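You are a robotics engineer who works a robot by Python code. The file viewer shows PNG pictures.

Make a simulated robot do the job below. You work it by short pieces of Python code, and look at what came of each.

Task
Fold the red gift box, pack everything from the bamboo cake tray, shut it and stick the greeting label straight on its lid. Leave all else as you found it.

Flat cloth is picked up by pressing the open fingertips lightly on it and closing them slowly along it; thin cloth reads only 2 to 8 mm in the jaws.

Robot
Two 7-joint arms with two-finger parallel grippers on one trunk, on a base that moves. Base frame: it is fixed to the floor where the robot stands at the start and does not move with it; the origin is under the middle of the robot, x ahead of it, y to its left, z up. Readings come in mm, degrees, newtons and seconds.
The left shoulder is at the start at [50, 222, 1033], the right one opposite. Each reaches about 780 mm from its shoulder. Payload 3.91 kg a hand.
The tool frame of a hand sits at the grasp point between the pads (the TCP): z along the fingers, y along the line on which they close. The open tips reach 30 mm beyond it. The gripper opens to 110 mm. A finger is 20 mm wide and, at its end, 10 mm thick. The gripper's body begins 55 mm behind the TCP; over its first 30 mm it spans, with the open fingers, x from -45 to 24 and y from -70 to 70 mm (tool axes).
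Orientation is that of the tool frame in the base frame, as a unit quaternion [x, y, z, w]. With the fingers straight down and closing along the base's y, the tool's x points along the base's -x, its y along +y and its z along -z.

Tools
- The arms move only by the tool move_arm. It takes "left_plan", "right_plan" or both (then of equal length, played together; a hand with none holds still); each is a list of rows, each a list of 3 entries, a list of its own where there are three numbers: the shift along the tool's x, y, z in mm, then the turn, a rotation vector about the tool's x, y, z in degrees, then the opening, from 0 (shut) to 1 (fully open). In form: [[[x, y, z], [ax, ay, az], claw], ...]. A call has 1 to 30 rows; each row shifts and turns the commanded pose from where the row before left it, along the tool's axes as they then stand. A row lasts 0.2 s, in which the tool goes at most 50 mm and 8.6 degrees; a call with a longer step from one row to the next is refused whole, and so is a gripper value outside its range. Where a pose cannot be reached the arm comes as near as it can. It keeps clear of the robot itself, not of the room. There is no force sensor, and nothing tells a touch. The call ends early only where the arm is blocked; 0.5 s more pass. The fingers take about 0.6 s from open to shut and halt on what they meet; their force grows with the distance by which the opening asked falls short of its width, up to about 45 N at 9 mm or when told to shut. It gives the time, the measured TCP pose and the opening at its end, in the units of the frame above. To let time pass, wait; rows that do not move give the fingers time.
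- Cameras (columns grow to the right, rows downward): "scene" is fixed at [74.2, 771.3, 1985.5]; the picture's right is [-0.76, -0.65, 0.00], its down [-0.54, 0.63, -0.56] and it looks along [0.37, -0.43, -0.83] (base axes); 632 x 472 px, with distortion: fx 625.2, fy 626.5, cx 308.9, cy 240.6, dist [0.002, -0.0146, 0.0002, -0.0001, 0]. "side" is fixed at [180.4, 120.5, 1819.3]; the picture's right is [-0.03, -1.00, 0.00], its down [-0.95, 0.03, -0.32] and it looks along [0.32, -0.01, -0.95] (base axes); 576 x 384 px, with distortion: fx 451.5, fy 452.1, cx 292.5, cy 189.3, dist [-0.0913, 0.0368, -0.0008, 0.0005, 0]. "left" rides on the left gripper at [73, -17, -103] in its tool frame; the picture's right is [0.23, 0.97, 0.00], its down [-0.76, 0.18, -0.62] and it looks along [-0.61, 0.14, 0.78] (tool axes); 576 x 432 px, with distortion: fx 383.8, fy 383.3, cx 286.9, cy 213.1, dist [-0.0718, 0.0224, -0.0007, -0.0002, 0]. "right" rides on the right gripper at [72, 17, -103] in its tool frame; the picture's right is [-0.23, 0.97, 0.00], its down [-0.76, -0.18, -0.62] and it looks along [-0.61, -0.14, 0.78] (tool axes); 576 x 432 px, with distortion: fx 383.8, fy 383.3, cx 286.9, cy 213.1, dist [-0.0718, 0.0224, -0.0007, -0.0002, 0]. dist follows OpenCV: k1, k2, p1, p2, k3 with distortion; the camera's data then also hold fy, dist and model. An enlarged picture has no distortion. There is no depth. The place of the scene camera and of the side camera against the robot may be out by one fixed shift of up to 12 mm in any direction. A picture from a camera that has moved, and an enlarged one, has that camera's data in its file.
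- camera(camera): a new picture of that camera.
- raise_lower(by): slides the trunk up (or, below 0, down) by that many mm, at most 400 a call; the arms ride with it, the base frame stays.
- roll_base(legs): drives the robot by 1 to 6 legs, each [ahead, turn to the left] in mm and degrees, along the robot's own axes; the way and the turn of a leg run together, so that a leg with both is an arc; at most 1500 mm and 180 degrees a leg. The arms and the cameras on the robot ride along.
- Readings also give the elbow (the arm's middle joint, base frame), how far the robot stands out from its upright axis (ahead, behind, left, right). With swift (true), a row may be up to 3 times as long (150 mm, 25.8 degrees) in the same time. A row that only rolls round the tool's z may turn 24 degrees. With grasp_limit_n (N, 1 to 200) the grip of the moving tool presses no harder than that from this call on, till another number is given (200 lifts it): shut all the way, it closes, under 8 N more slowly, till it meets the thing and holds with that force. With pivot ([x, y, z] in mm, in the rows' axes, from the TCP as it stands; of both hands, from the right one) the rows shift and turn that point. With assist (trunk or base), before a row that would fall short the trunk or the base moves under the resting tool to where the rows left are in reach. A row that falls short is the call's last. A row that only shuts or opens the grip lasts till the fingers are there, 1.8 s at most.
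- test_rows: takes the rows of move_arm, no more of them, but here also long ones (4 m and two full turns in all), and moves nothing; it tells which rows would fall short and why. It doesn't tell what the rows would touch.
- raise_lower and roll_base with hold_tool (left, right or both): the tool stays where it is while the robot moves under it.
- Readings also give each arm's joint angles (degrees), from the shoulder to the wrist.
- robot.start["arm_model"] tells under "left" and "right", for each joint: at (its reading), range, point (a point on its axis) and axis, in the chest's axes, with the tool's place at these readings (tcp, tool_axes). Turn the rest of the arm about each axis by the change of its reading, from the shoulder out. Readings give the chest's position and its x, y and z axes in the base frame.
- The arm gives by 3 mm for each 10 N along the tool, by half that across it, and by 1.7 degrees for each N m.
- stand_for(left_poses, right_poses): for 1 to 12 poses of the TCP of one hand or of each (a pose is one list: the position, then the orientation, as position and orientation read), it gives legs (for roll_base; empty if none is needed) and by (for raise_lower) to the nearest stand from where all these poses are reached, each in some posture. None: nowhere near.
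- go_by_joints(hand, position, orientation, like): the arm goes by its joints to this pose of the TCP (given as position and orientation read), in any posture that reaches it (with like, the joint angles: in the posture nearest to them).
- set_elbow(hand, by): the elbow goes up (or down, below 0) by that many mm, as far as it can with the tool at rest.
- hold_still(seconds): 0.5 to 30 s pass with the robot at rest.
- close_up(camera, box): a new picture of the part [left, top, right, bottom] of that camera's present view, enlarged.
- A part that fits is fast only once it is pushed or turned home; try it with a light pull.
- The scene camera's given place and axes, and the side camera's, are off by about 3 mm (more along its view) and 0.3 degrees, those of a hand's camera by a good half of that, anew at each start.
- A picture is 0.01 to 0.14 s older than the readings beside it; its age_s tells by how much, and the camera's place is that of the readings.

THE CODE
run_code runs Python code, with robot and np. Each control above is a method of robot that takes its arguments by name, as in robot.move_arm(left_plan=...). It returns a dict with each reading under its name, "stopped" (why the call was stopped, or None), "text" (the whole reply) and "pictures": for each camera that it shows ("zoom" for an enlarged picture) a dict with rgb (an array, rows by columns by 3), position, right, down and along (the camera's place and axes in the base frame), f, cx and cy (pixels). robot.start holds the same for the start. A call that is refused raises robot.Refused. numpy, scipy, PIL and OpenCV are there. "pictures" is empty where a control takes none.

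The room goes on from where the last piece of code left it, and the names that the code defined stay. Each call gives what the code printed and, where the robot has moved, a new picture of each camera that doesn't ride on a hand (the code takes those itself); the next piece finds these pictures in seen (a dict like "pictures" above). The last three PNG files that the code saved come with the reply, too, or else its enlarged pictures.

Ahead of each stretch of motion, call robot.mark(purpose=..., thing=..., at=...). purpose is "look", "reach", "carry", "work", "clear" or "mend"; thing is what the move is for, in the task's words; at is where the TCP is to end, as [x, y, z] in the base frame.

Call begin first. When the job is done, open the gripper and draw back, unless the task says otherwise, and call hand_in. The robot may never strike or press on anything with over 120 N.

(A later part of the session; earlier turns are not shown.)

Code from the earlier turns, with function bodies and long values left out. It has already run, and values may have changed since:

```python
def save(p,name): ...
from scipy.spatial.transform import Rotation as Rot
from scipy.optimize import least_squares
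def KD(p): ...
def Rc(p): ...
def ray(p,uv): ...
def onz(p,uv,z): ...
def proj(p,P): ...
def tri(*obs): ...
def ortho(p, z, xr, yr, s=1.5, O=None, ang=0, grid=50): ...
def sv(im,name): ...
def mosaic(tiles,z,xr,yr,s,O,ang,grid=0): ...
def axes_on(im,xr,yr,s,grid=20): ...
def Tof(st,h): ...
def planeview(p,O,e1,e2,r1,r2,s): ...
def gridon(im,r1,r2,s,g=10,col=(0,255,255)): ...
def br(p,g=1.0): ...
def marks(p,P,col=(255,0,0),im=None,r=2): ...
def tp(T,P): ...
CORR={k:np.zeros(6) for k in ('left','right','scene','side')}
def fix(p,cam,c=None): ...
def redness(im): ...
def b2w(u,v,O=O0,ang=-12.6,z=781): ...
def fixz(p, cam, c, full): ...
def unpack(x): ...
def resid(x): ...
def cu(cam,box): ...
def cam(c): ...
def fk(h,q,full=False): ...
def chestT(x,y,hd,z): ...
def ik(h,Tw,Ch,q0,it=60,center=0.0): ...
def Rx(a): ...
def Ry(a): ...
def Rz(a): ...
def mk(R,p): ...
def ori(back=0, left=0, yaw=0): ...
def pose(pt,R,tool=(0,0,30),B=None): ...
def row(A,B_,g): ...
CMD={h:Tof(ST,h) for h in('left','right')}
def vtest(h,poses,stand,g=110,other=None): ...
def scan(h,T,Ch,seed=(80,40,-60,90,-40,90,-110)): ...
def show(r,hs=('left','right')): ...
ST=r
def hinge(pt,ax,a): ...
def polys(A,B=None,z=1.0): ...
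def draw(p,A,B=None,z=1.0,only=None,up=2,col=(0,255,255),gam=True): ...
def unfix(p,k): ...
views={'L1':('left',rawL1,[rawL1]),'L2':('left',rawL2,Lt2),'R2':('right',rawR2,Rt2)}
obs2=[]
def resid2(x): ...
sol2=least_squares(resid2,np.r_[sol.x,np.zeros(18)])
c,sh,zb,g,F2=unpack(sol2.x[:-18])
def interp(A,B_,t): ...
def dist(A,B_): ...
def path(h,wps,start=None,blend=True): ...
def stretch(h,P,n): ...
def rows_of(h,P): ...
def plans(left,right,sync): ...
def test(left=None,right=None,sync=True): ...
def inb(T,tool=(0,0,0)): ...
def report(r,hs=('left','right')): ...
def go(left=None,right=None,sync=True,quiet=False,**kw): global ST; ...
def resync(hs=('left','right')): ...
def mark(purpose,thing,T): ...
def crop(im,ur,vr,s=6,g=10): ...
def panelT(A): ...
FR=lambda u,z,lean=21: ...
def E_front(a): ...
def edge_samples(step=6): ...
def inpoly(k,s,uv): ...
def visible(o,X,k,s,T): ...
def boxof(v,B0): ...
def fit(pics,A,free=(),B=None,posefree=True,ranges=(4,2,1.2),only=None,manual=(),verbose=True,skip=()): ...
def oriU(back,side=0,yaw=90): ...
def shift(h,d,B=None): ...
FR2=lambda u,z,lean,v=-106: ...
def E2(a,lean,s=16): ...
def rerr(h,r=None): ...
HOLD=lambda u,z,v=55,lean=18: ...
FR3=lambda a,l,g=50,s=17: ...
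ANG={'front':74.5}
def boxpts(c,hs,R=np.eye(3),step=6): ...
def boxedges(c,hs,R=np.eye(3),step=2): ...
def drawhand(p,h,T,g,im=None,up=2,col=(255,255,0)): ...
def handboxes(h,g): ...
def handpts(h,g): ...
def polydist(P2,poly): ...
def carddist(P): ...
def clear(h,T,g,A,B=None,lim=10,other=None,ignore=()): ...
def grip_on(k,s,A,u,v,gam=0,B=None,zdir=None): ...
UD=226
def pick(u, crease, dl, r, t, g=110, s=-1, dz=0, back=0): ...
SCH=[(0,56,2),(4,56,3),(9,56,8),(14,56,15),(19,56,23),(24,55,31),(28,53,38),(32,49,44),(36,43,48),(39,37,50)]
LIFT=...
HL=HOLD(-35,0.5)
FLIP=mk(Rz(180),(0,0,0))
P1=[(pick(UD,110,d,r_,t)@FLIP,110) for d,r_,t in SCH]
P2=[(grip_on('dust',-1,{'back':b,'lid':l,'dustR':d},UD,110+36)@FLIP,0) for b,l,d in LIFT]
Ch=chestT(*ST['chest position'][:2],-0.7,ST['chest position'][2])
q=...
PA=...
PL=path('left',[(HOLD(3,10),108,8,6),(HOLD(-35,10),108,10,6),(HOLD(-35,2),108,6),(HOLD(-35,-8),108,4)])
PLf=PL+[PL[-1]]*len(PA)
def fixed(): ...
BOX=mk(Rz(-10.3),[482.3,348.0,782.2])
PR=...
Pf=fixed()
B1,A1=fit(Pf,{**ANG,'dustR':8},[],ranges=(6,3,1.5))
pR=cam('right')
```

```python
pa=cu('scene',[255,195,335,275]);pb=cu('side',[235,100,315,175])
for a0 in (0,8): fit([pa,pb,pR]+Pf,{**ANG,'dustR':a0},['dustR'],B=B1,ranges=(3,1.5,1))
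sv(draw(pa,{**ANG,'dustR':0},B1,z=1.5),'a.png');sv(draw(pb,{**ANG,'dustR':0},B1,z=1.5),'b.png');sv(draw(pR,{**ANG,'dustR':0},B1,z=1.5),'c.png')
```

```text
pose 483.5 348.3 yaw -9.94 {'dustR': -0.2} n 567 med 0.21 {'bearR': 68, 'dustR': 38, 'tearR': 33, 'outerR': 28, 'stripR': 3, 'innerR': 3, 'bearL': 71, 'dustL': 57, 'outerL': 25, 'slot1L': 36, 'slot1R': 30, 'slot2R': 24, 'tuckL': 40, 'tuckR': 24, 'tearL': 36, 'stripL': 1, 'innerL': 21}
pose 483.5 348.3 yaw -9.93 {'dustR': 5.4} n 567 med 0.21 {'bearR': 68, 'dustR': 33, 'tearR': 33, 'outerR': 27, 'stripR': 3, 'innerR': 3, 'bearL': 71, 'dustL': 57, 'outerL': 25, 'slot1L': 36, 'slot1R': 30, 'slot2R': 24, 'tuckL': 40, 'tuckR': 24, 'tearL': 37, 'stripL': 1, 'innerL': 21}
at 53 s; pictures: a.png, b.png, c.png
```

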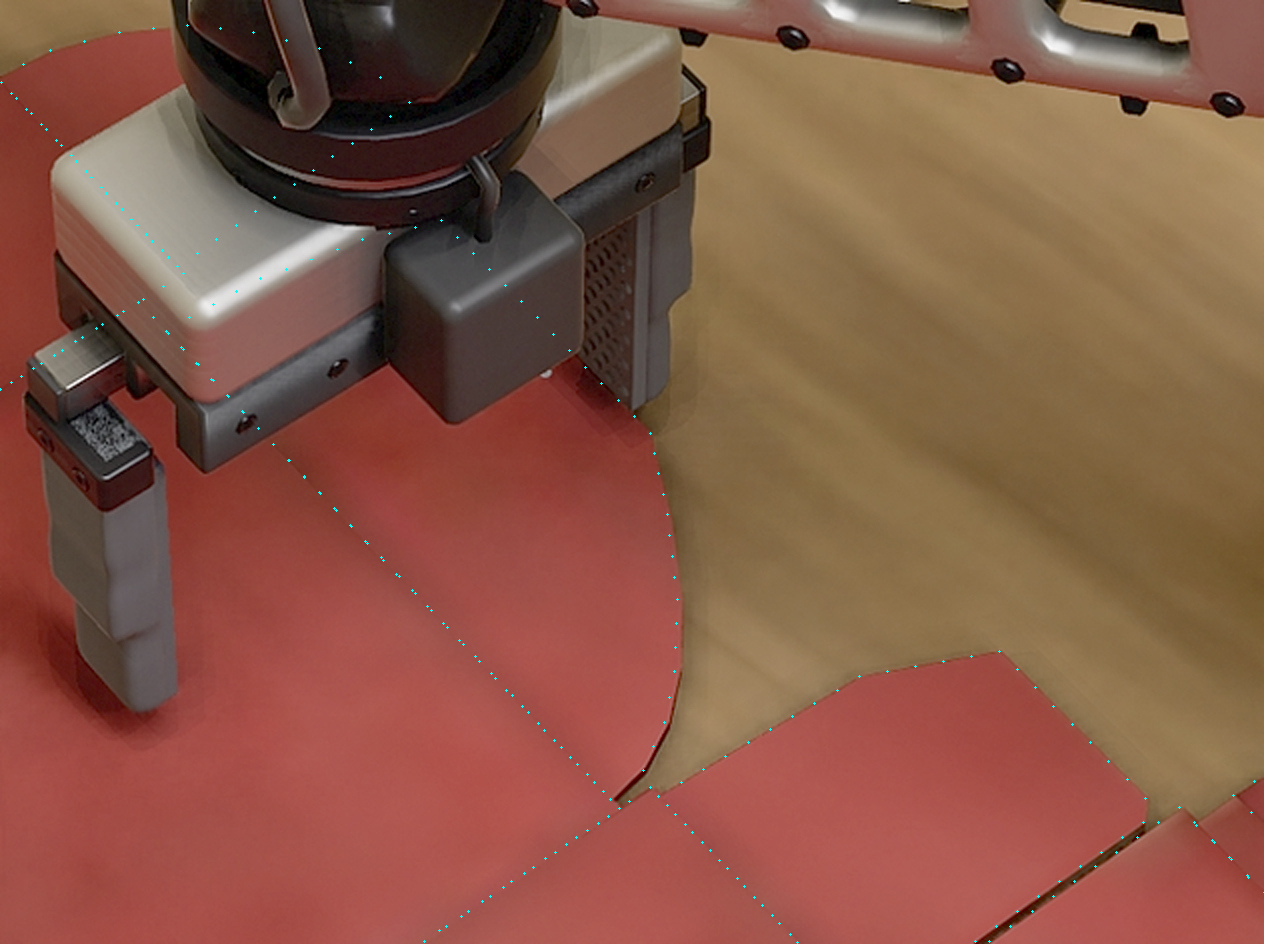

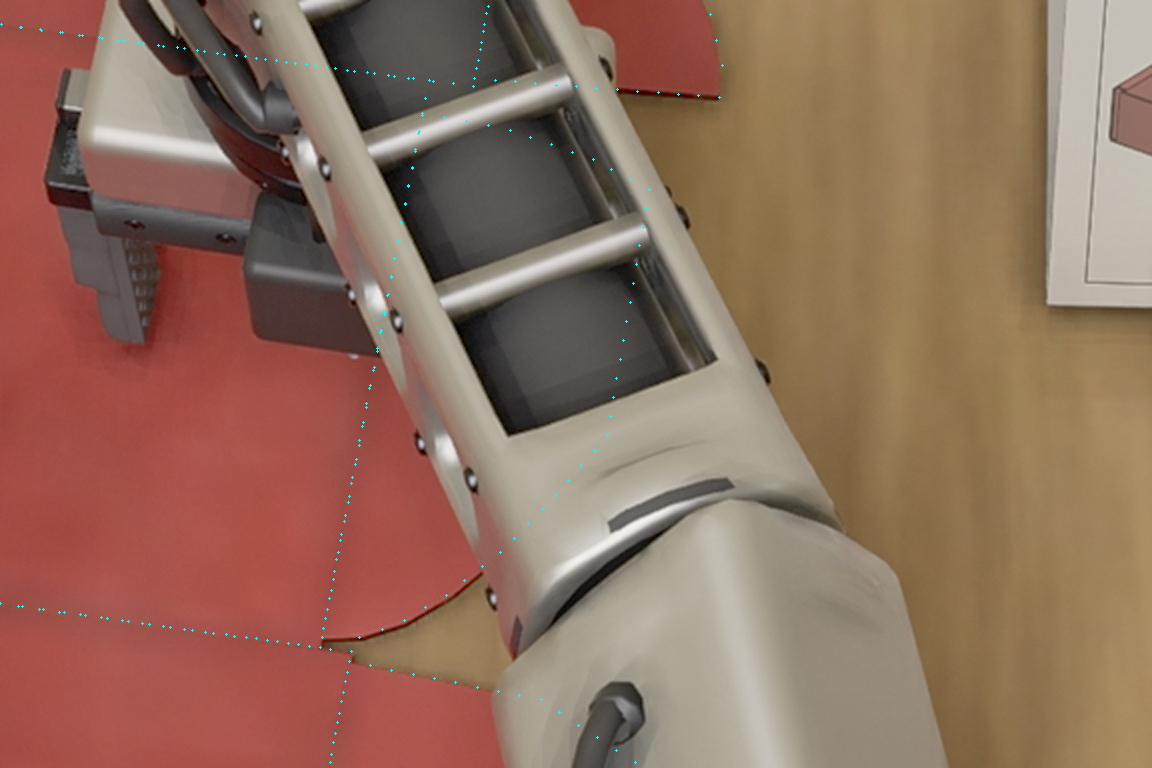

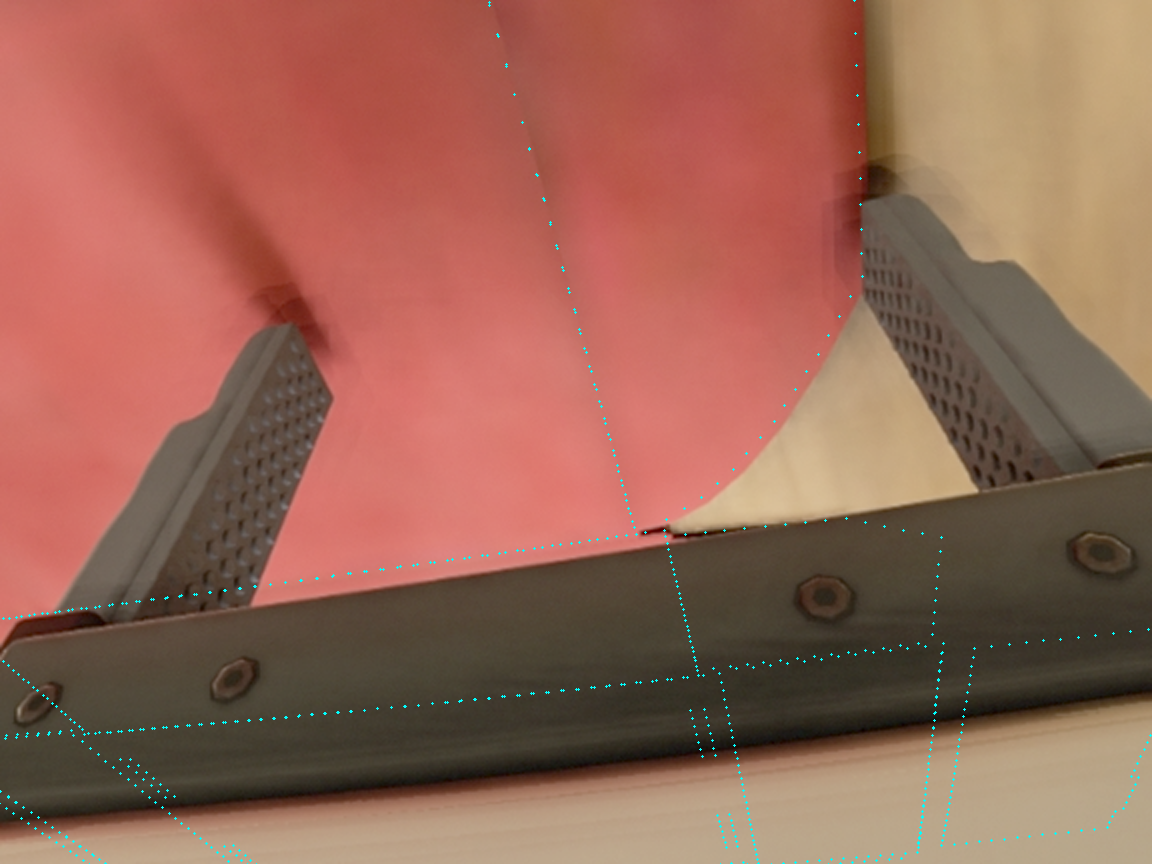

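```python
BOX=mk(Rz(-9.94),[483.3,348.1,782.2])
def pk(u,crease,r,z,t,s=-1,g=110,back=0):
    return pose((u,s*(crease+r),z),ori(back,s*t),(0,s*g/2,30))
PR=path('right',[(pk(UD,110,64,6,3)@FLIP,110,6,4),(pk(UD,110,64,-4.3,3)@FLIP,110,4)])
mark('mend','red gift box',PR[-1][0])
go(None,PR);print(inb(Tof(ST,'right'),(0,55,30)),inb(Tof(ST,'right'),(0,-55,30)),rerr('right'))
save(cu('right',[380,60,500,170]),'a.png')
```

```text
stopped None t 54.0 chest [63.7, 324.3, 1035.6] out [716.0, 293.0, 440.0, 295.0]
  left tip(box) [-24.9  54.4   2.6] meas-cmd(box) [ 1.1 -1.1  7.2] ang 0.8 w 108.4 q [  81   36  -89  123 -116   86 -101] elbow [369.7, 705.1, 994.8]
  right tip(box) [ 225.  -118.2    0.5] meas-cmd(box) [-1.3  1.1  2. ] ang 0.7 w 108.9 q [  95    3 -125   30  -55   76   30] elbow [412.7, 98.0, 1050.7]
[ 225.2 -173.1   -1.9] [224.8 -63.2   3. ] [-0.5 -0.5  0.2]
at 54 s; pictures: scene, side, a.png
```

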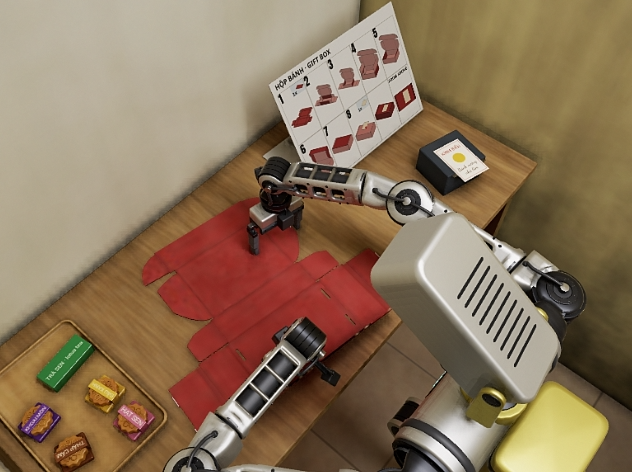

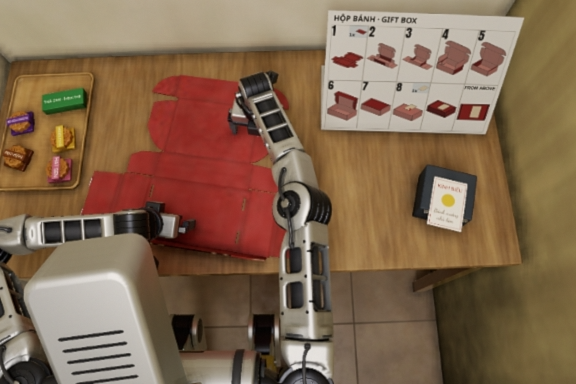

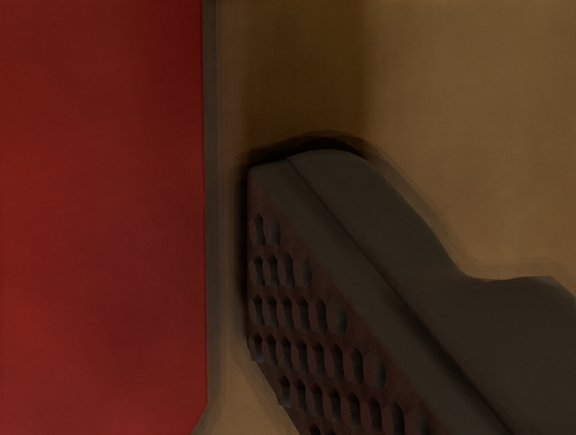

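```python
ROLL=[(61.5,-4,3),(59,-3.8,3),(57,-3.7,3),(56,-3,9),(55,-1.9,16.5),(54,-0.6,24),(53,1,31.5),(52,4,38),(50.5,8,43),(49,13,45)]
PR=[(pk(UD,110,r_,z,t)@FLIP,110) for r_,z,t in ROLL]
print(test(None,PR),clear('right',PR[-1][0],110,ANG,lim=20))
mark('work','red gift box',PR[-1][0])
go(None,PR);print(inb(Tof(ST,'right'),(0,55,30)),rerr('right'))
save(cu('right',[380,60,500,170]),'b.png')
Pf=fixed();B1,A1=fit(Pf,ANG,[],ranges=(8,3,1.5),skip=[('dust',-1)])
pR=cam('right');sv(draw(pR,{**ANG,'dustR':0},B1,z=1.5),'c.png')
pa=cu('scene',[255,195,335,275]);sv(draw(pa,{**ANG,'dustR':0},B1,z=1.5),'a.png')
```

```text
10 rows: every row is in reach {'tip+1>table': 5.9, 'cam>card': 9.0, 'tip+1>dustR': 4.4}
stopped None t 56.4 chest [63.8, 324.2, 1035.6] out [702.0, 293.0, 440.0, 414.0]
  left tip(box) [-25.5  53.2   3.4] meas-cmd(box) [ 0.4 -2.3  7.9] ang 1.1 w 108.4 q [  81   36  -89  123 -116   86 -101] elbow [369.7, 705.1, 994.8]
  right tip(box) [ 224.7 -120.9   52.2] meas-cmd(box) [-1.4 -0.7  0.4] ang 0.6 w 108.9 q [  90   29 -103   48  -38   64   13] elbow [382.8, -29.8, 1029.9]
[ 225.2 -160.    13.5] [-0.3 -0.5  0.1]
pose 484.3 348.8 yaw -9.59 {} n 546 med 0.22 {'bearL': 69, 'dustL': 57, 'outerR': 24, 'outerL': 23, 'stripR': 3, 'slot1L': 36, 'slot1R': 30, 'slot2R': 24, 'bearR': 65, 'tuckL': 40, 'tuckR': 40, 'tearL': 38, 'tearR': 18, 'stripL': 1, 'innerL': 21, 'innerR': 34}
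at 56 s; pictures: scene, side, b.png, c.png, a.png
```

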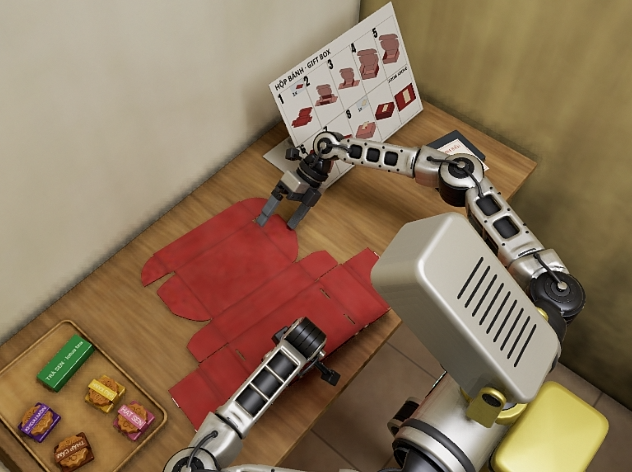

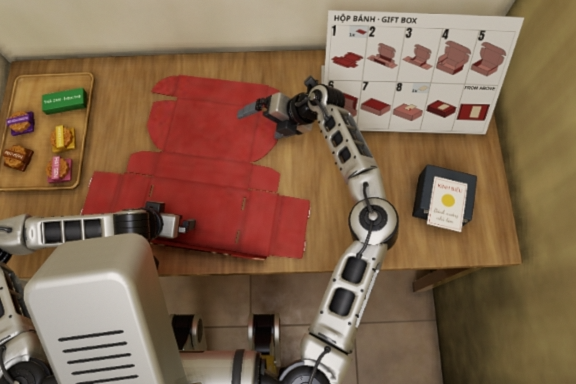

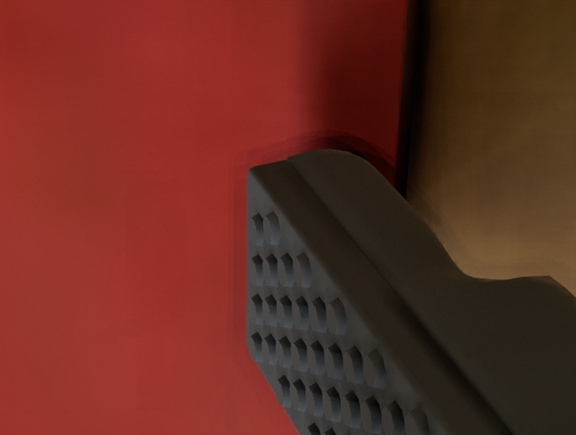

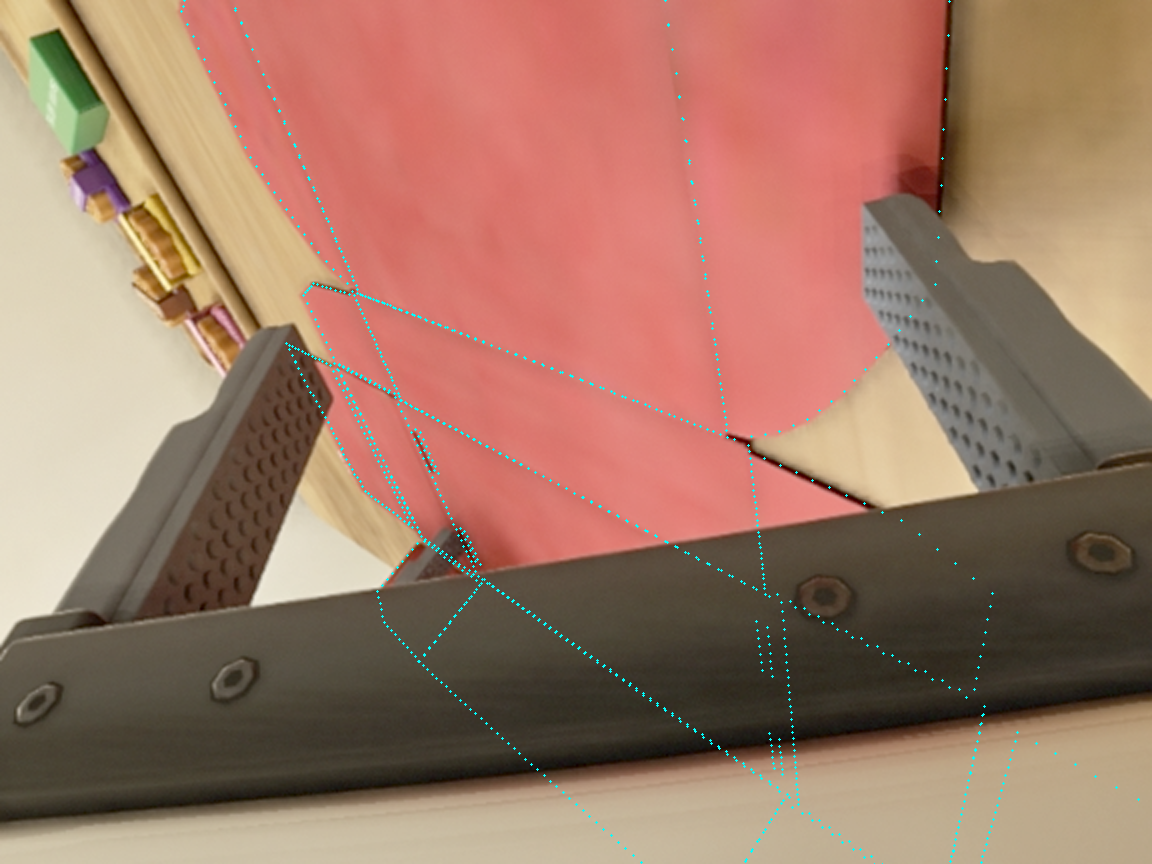

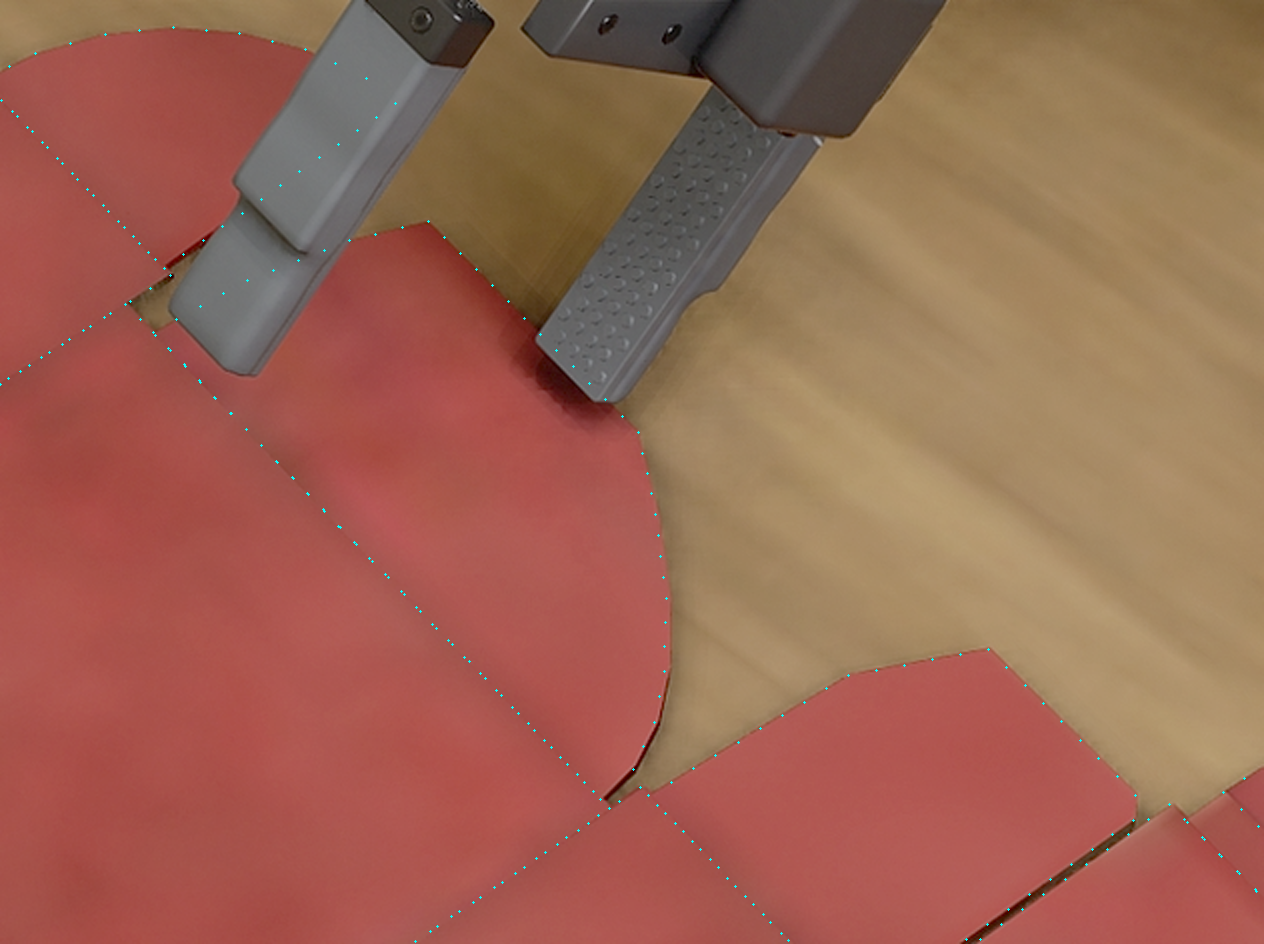

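```python
BOX=mk(Rz(-9.6),[484.0,348.6,781.6])
def grip_front(a,v,r_tip=30,yaw=90,B=None):
    ar=np.radians(a)
    return pose((-76.7-r_tip*np.cos(ar),v,0.75+r_tip*np.sin(ar)),oriU(90-a,0,yaw),B=B)
CMD['right']=mk(Rot.from_rotvec(np.radians([-0.4,-0.5,0.05])).as_matrix()@CMD['right'][:3,:3],CMD['right'][:3,3]+BOX[:3,:3]@np.array([-1.3,0,0.4]))
VG=50
PL=path('left',[(HOLD(-37,40,55,15),100,20,25),(pose((-70,52,92),oriU(15,0,35)),60,30,20),(grip_front(74.5,VG,92),44,25,15),(grip_front(74.5,VG,28),44,15)])
PR=path('right',[(pk(UD,110,60,16,36)@FLIP,110,8,5),(pk(UD,110,68,12,33)@FLIP,110,8,4),(pk(UD,110,68,7,33)@FLIP,110,5)])
for i,(T,g) in enumerate(PL):
    c_=clear('left',T,g,ANG,lim=9)
    if c_: print(i,c_)
print(clear('right',*PR[-1],ANG,lim=20))
print(test(PL,PR,sync=False))
```

```text
{'tip+1>table': 1.6, 'cam>card': 18.0, 'tip+1>dustR': 9.9}
18 rows: every row is in reach
at 56 s; pictures: scene, side
```

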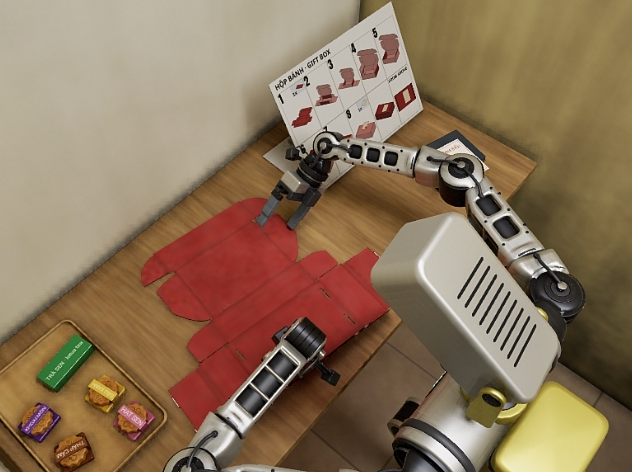

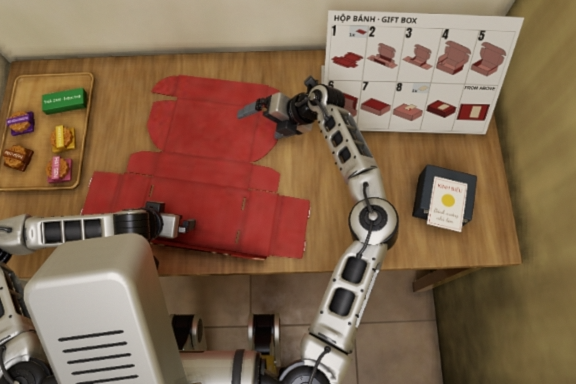

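```python
def resid3(x):
    y=x[:-2];off=np.r_[x[-2:],0]
    r=list(resid(y[:-18]));c,sh,zb,g,F_=unpack(y[:-18]);e=y[-18:].reshape(3,6)
    r+=list((e/np.array([.5,.5,.5,.15,.15,.15])).ravel())+[(zb-782.7)/0.4]+list(off[:2]/0.7)
    Pf_={}
    for j,(nm,(k,raw,ts)) in enumerate(views.items()):
        q=fix(raw,k,c[k]+e[j])
        if nm!='L1': q['position']=q['position']+off
        Pf_[nm]=q
    for nm,i,uv in obs2: r+=list((proj(Pf_[nm],[F_[i,0],F_[i,1],zb])[0]-uv)/0.5)
    return np.array(r)
sol3=least_squares(resid3,np.r_[sol2.x,0,0])
c3,sh,zb,g,F3=unpack(sol3.x[:-20]);print({k:np.round(v,2).tolist() for k,v in c3.items()},zb,sol3.x[-2:],F3[:4].mean(0)-F2[:4].mean(0),np.linalg.norm(F3[0]-F3[2]),np.linalg.norm(F2[0]-F2[2]))
mark('reach','red gift box',PL[-1][0])
go(PL,PR,sync=False);print(rerr('left'),rerr('right'))
Pf=fixed();B1,A1=fit(Pf,ANG,['front'],ranges=(4,2,1.5))
pL=cam('left');sv(draw(pL,A1,B1,z=.75),'a.png')
```

```text
{'left': [-0.1, 2.58, -1.18, 0.22, -0.26, 0.03], 'right': [0.33, -1.55, 0.11, 0.09, 0.09, -0.05], 'scene': [-5.38, -2.09, 5.78, -0.28, 0.15, 0.21], 'side': [-0.23, -2.8, 5.84, -0.06, -0.02, -0.04]} 783.0402446696655 [-0.3 -0.1] [ 0.5 -0. ] 228.6208916784122 228.4239482269247
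stopped None t 60.8 chest [64.9, 325.0, 1032.2] out [708.0, 293.0, 445.0, 396.0]
  left tip(box) [-83.4  47.8  27.2] meas-cmd(box) [ 0.9 -2.4 -0.5] ang 0.4 w 44.3 q [  80   37  -83  134 -111   96   -4] elbow [365.6, 706.1, 988.6]
  right tip(box) [ 226.6 -132.3   36.1] meas-cmd(box) [ 0.7 -0.6 -0.9] ang 0.4 w 108.9 q [  94   25 -108   45  -44   67   18] elbow [388.4, -8.8, 1042.5]
[0.2 0.1 0.4] [ 0.2 -0.   0.3]
pose 484.1 348.7 yaw -9.61 {'front': 74.5} n 597 med 0.31 {'bearL': 70, 'dustL': 43, 'outerR': 24, 'outerL': 23, 'stripR': 3, 'slot1L': 30, 'slot1R': 30, 'slot2L': 11, 'slot2R': 19, 'bearR': 65, 'dustR': 41, 'tuckL': 40, 'tuckR': 40, 'tearL': 33, 'tearR': 20, 'stripL': 1, 'innerL': 21, 'innerR': 34}
at 61 s; pictures: scene, side, a.png
```

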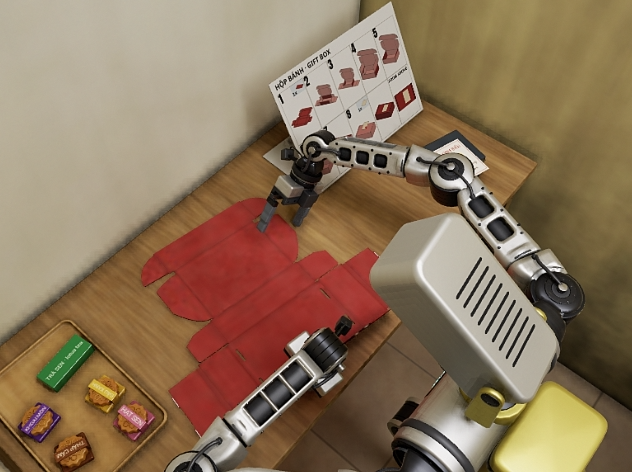

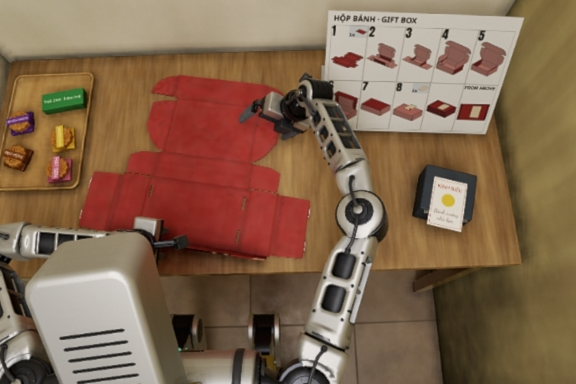

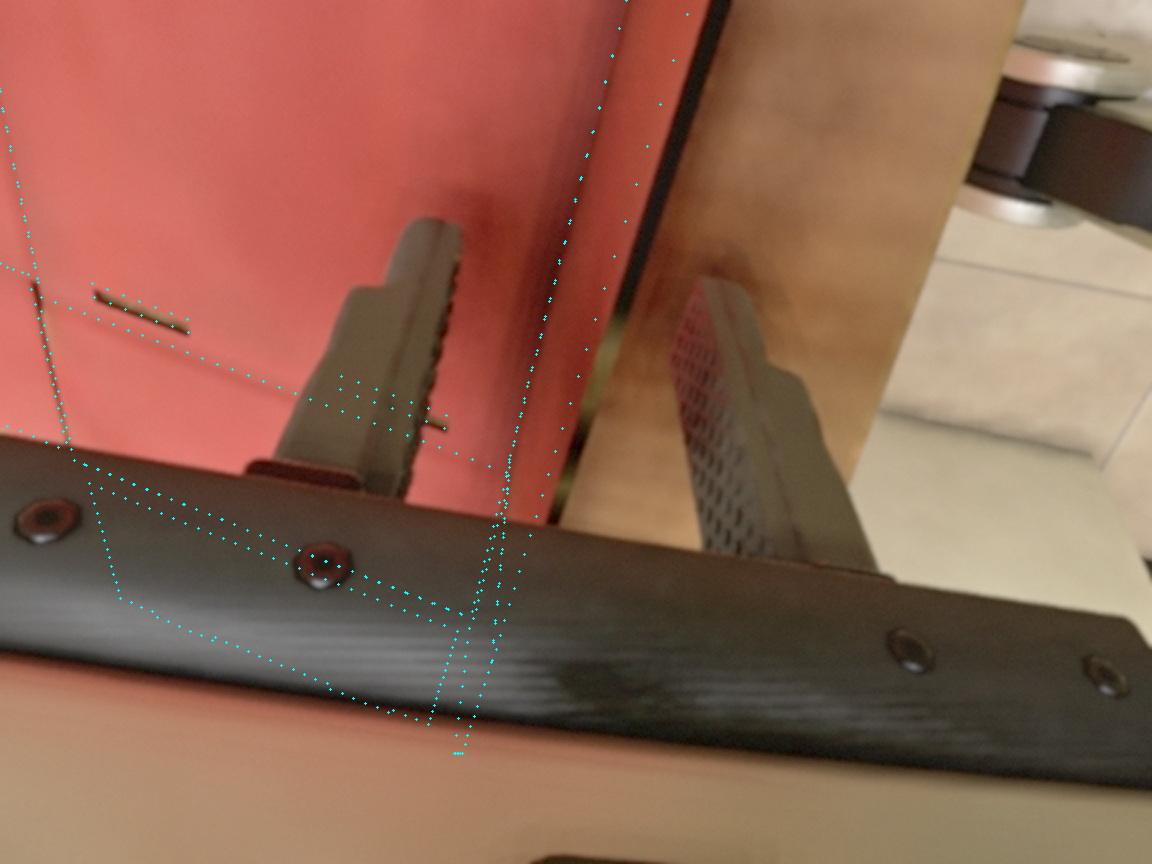

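```python
CORR.update(c3);BOX=mk(Rz(-9.6),[484.3,348.7,781.5])
def about(T,pt,ax,a,B=None,d=(0,0,0)):
    B=BOX if B is None else B
    return B@mk(np.eye(3),d)@hinge(pt,ax,a)@np.linalg.inv(B)@T
mark('reach','red gift box',CMD['left'])
go([(CMD['left'],0)],None,quiet=True)
print(ST['left_width'])
GL0=CMD['left'].copy()
PL=[(about(GL0,(0,124.3,0),(-1,0,0),a,d=(0,0,min(1,a/3))),0) for a in (1,2.5,4.2,5.8,7)]
mark('work','red gift box',PL[-1][0])
go(PL,None);print(rerr('left'))
Bt=about(BOX,(0,124.3,0),(-1,0,0),7,d=(0,0,1))
pR=cam('right');sv(draw(pR,ANG,Bt,z=1.5),'a.png')
pa=cu('scene',[130,180,420,440]);sv(draw(pa,ANG,Bt,z=1.5),'b.png')
```

```text
2.1
stopped None t 63.1 chest [64.7, 324.7, 1032.3] out [707.0, 293.0, 472.0, 396.0]
  left tip(box) [-83.3  51.6  39.7] meas-cmd(box) [ 1.  -2.9  2. ] ang 1.5 w 2.1 q [  79   43  -79  136 -109   91   -7] elbow [348.3, 729.8, 989.9]
  right tip(box) [ 226.2 -132.7   36.2] meas-cmd(box) [ 0.5 -0.8 -0.9] ang 0.4 w 108.9 q [  94   25 -108   45  -44   67   18] elbow [388.4, -8.8, 1042.5]
[ 1.3 -0.5  0.3]
at 63 s; pictures: scene, side, a.png, b.png
```

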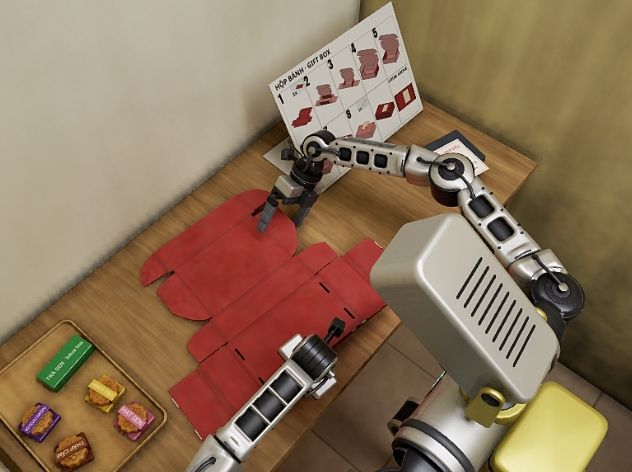

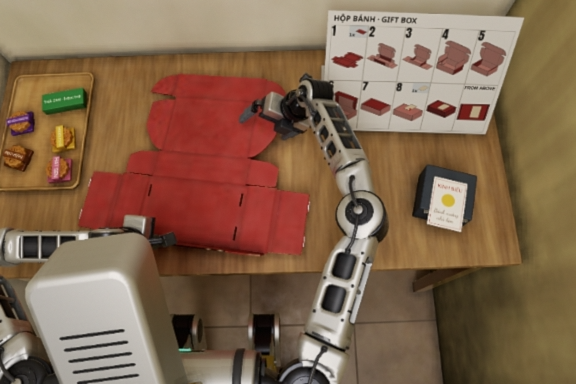

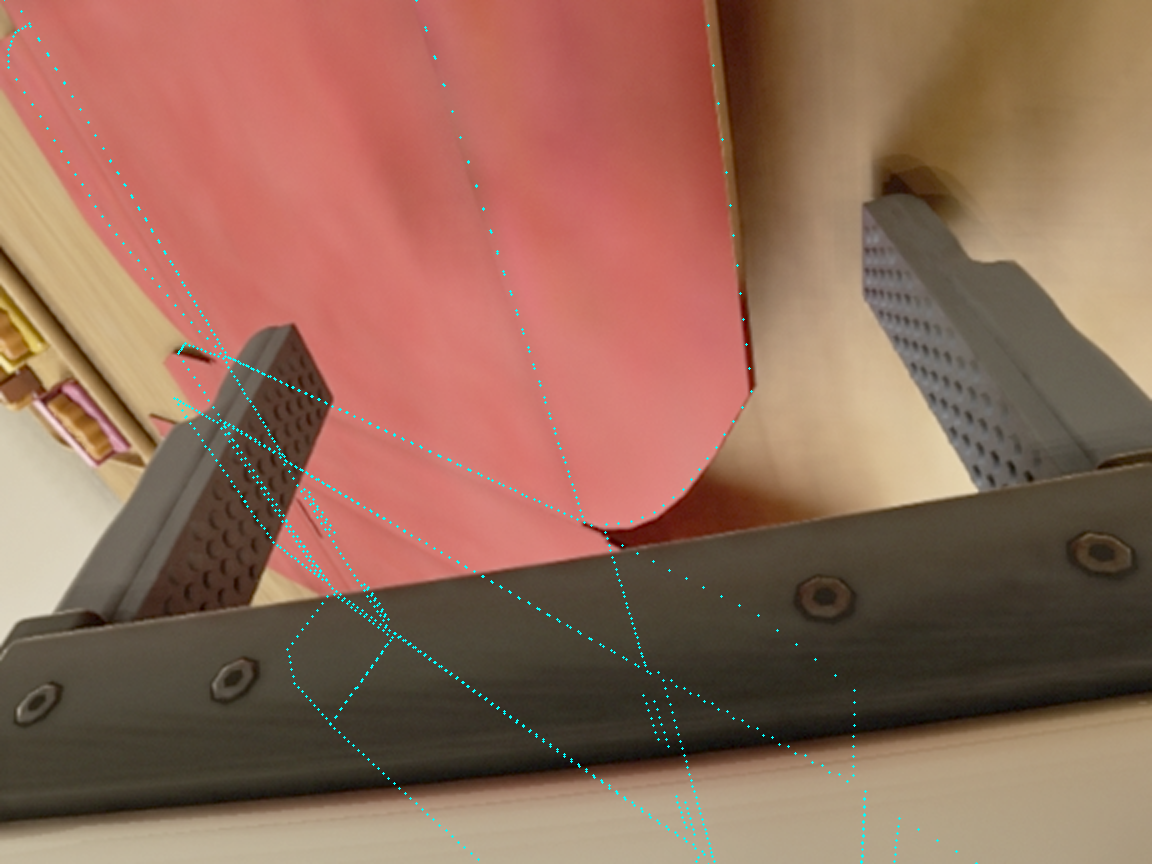

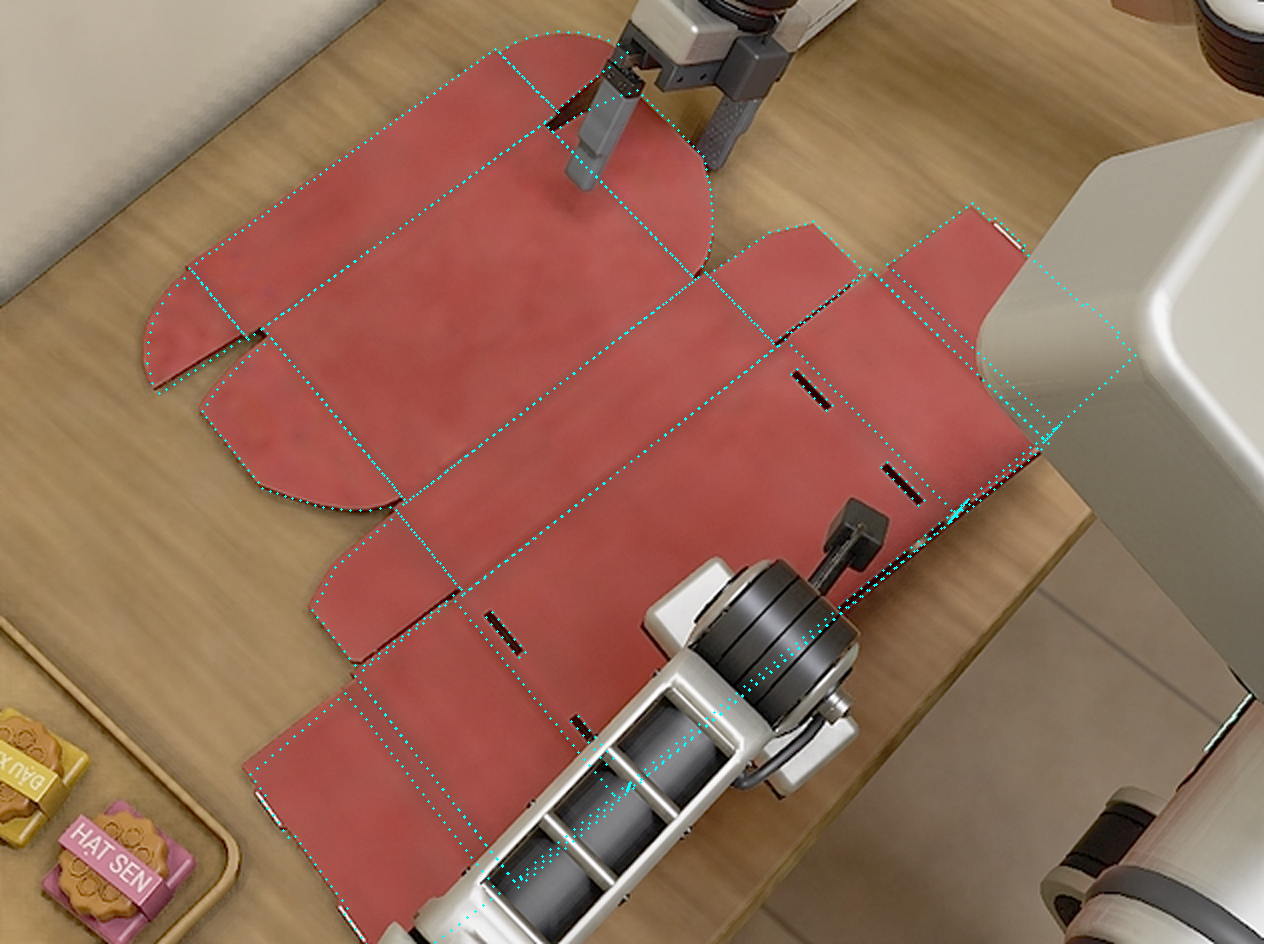

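```python
def dustgrip(b,l,d,g=0,rt=28,u=UD,gam=0,B=None):
    T=grip_on('dust',-1,{'back':b,'lid':l,'dustR':d},u,110+rt,gam,B=B)@FLIP
    return T@mk(np.eye(3),(0,-max(g-1.5,0)/2,0))
PR1=path('right',[(pk(UD,110,52,8,36)@FLIP,110,8),(pk(UD,110,39,10,40)@FLIP,110,7)])
Tend=dustgrip(14,0,35,110)
PR2=path('right',[(Tend,110,9)],start=PR1[-1])
PR3=[(dustgrip(14,0,35,g),g) for g in (95,75,55,35,18,6,0,0)]
n1,n2=len(PR1),len(PR2)
PL=[(CMD['left'],0)]*n1+[(about(GL0,(0,124.3,0),(-1,0,0),a,d=(0,0,min(1,a/3))),0) for a in np.linspace(7,0,n2+1)[1:]]
PR=PR1+PR2+PR3
print(n1,n2,[clear('right',T,g,{},lim=25).get('cam>card') for T,g in PR],[clear('right',T,g,{},lim=25).get('tip+1>table') for T,g in PR[:n1+2]])
print(test(PL,PR,sync=False))
```

```text
4 6 [21.7, None, None, None, None, None, None, None, None, None, None, None, None, None, 21.8, 18.6, 17.5, 17.5] [1.8, 2.1, 2.7, 3.6, 9.3, 15.2]
18 rows: every row is in reach
at 63 s; pictures: scene, side
```

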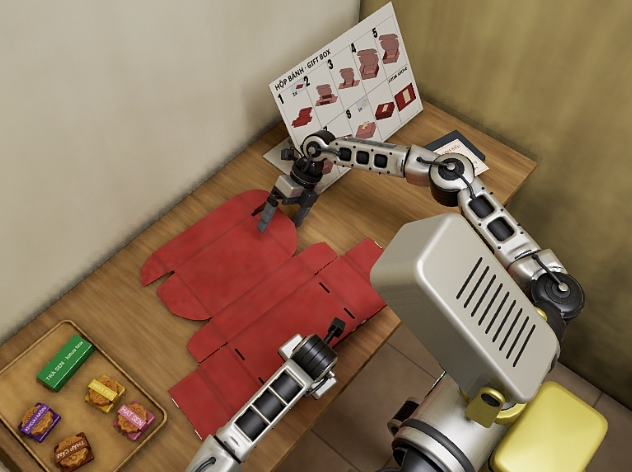

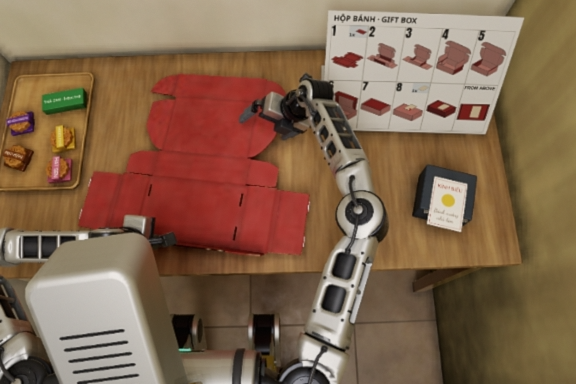

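```python
mark('work','red gift box',PR2[-1][0])
go(PL,PR1+PR2,sync=False);print(rerr('left'),rerr('right'))
A={**ANG,'back':14,'dustR':35}
pR=cam('right');sv(draw(pR,A,z=1.5),'a.png')
pa=cu('scene',[130,150,420,440]);sv(draw(pa,A,z=1.5),'b.png')
```

```text
stopped None t 65.7 chest [64.9, 324.9, 1032.2] out [669.0, 293.0, 446.0, 462.0]
  left tip(box) [-85.   49.2  27. ] meas-cmd(box) [-0.6 -0.7 -0.8] ang 1.2 w 2.1 q [  79   37  -82  134 -111   96   -3] elbow [366.0, 705.3, 989.3]
  right tip(box) [ 208.9 -103.6   95.8] meas-cmd(box) [ 2.1 -1.7  0.2] ang 0.4 w 109.2 q [ 90  40 -96  69 -39  48   9] elbow [349.5, -78.0, 1032.2]
[-0.3 -0.1  1.1] [0.1 0.4 0. ]
at 66 s; pictures: scene, side, a.png, b.png
```

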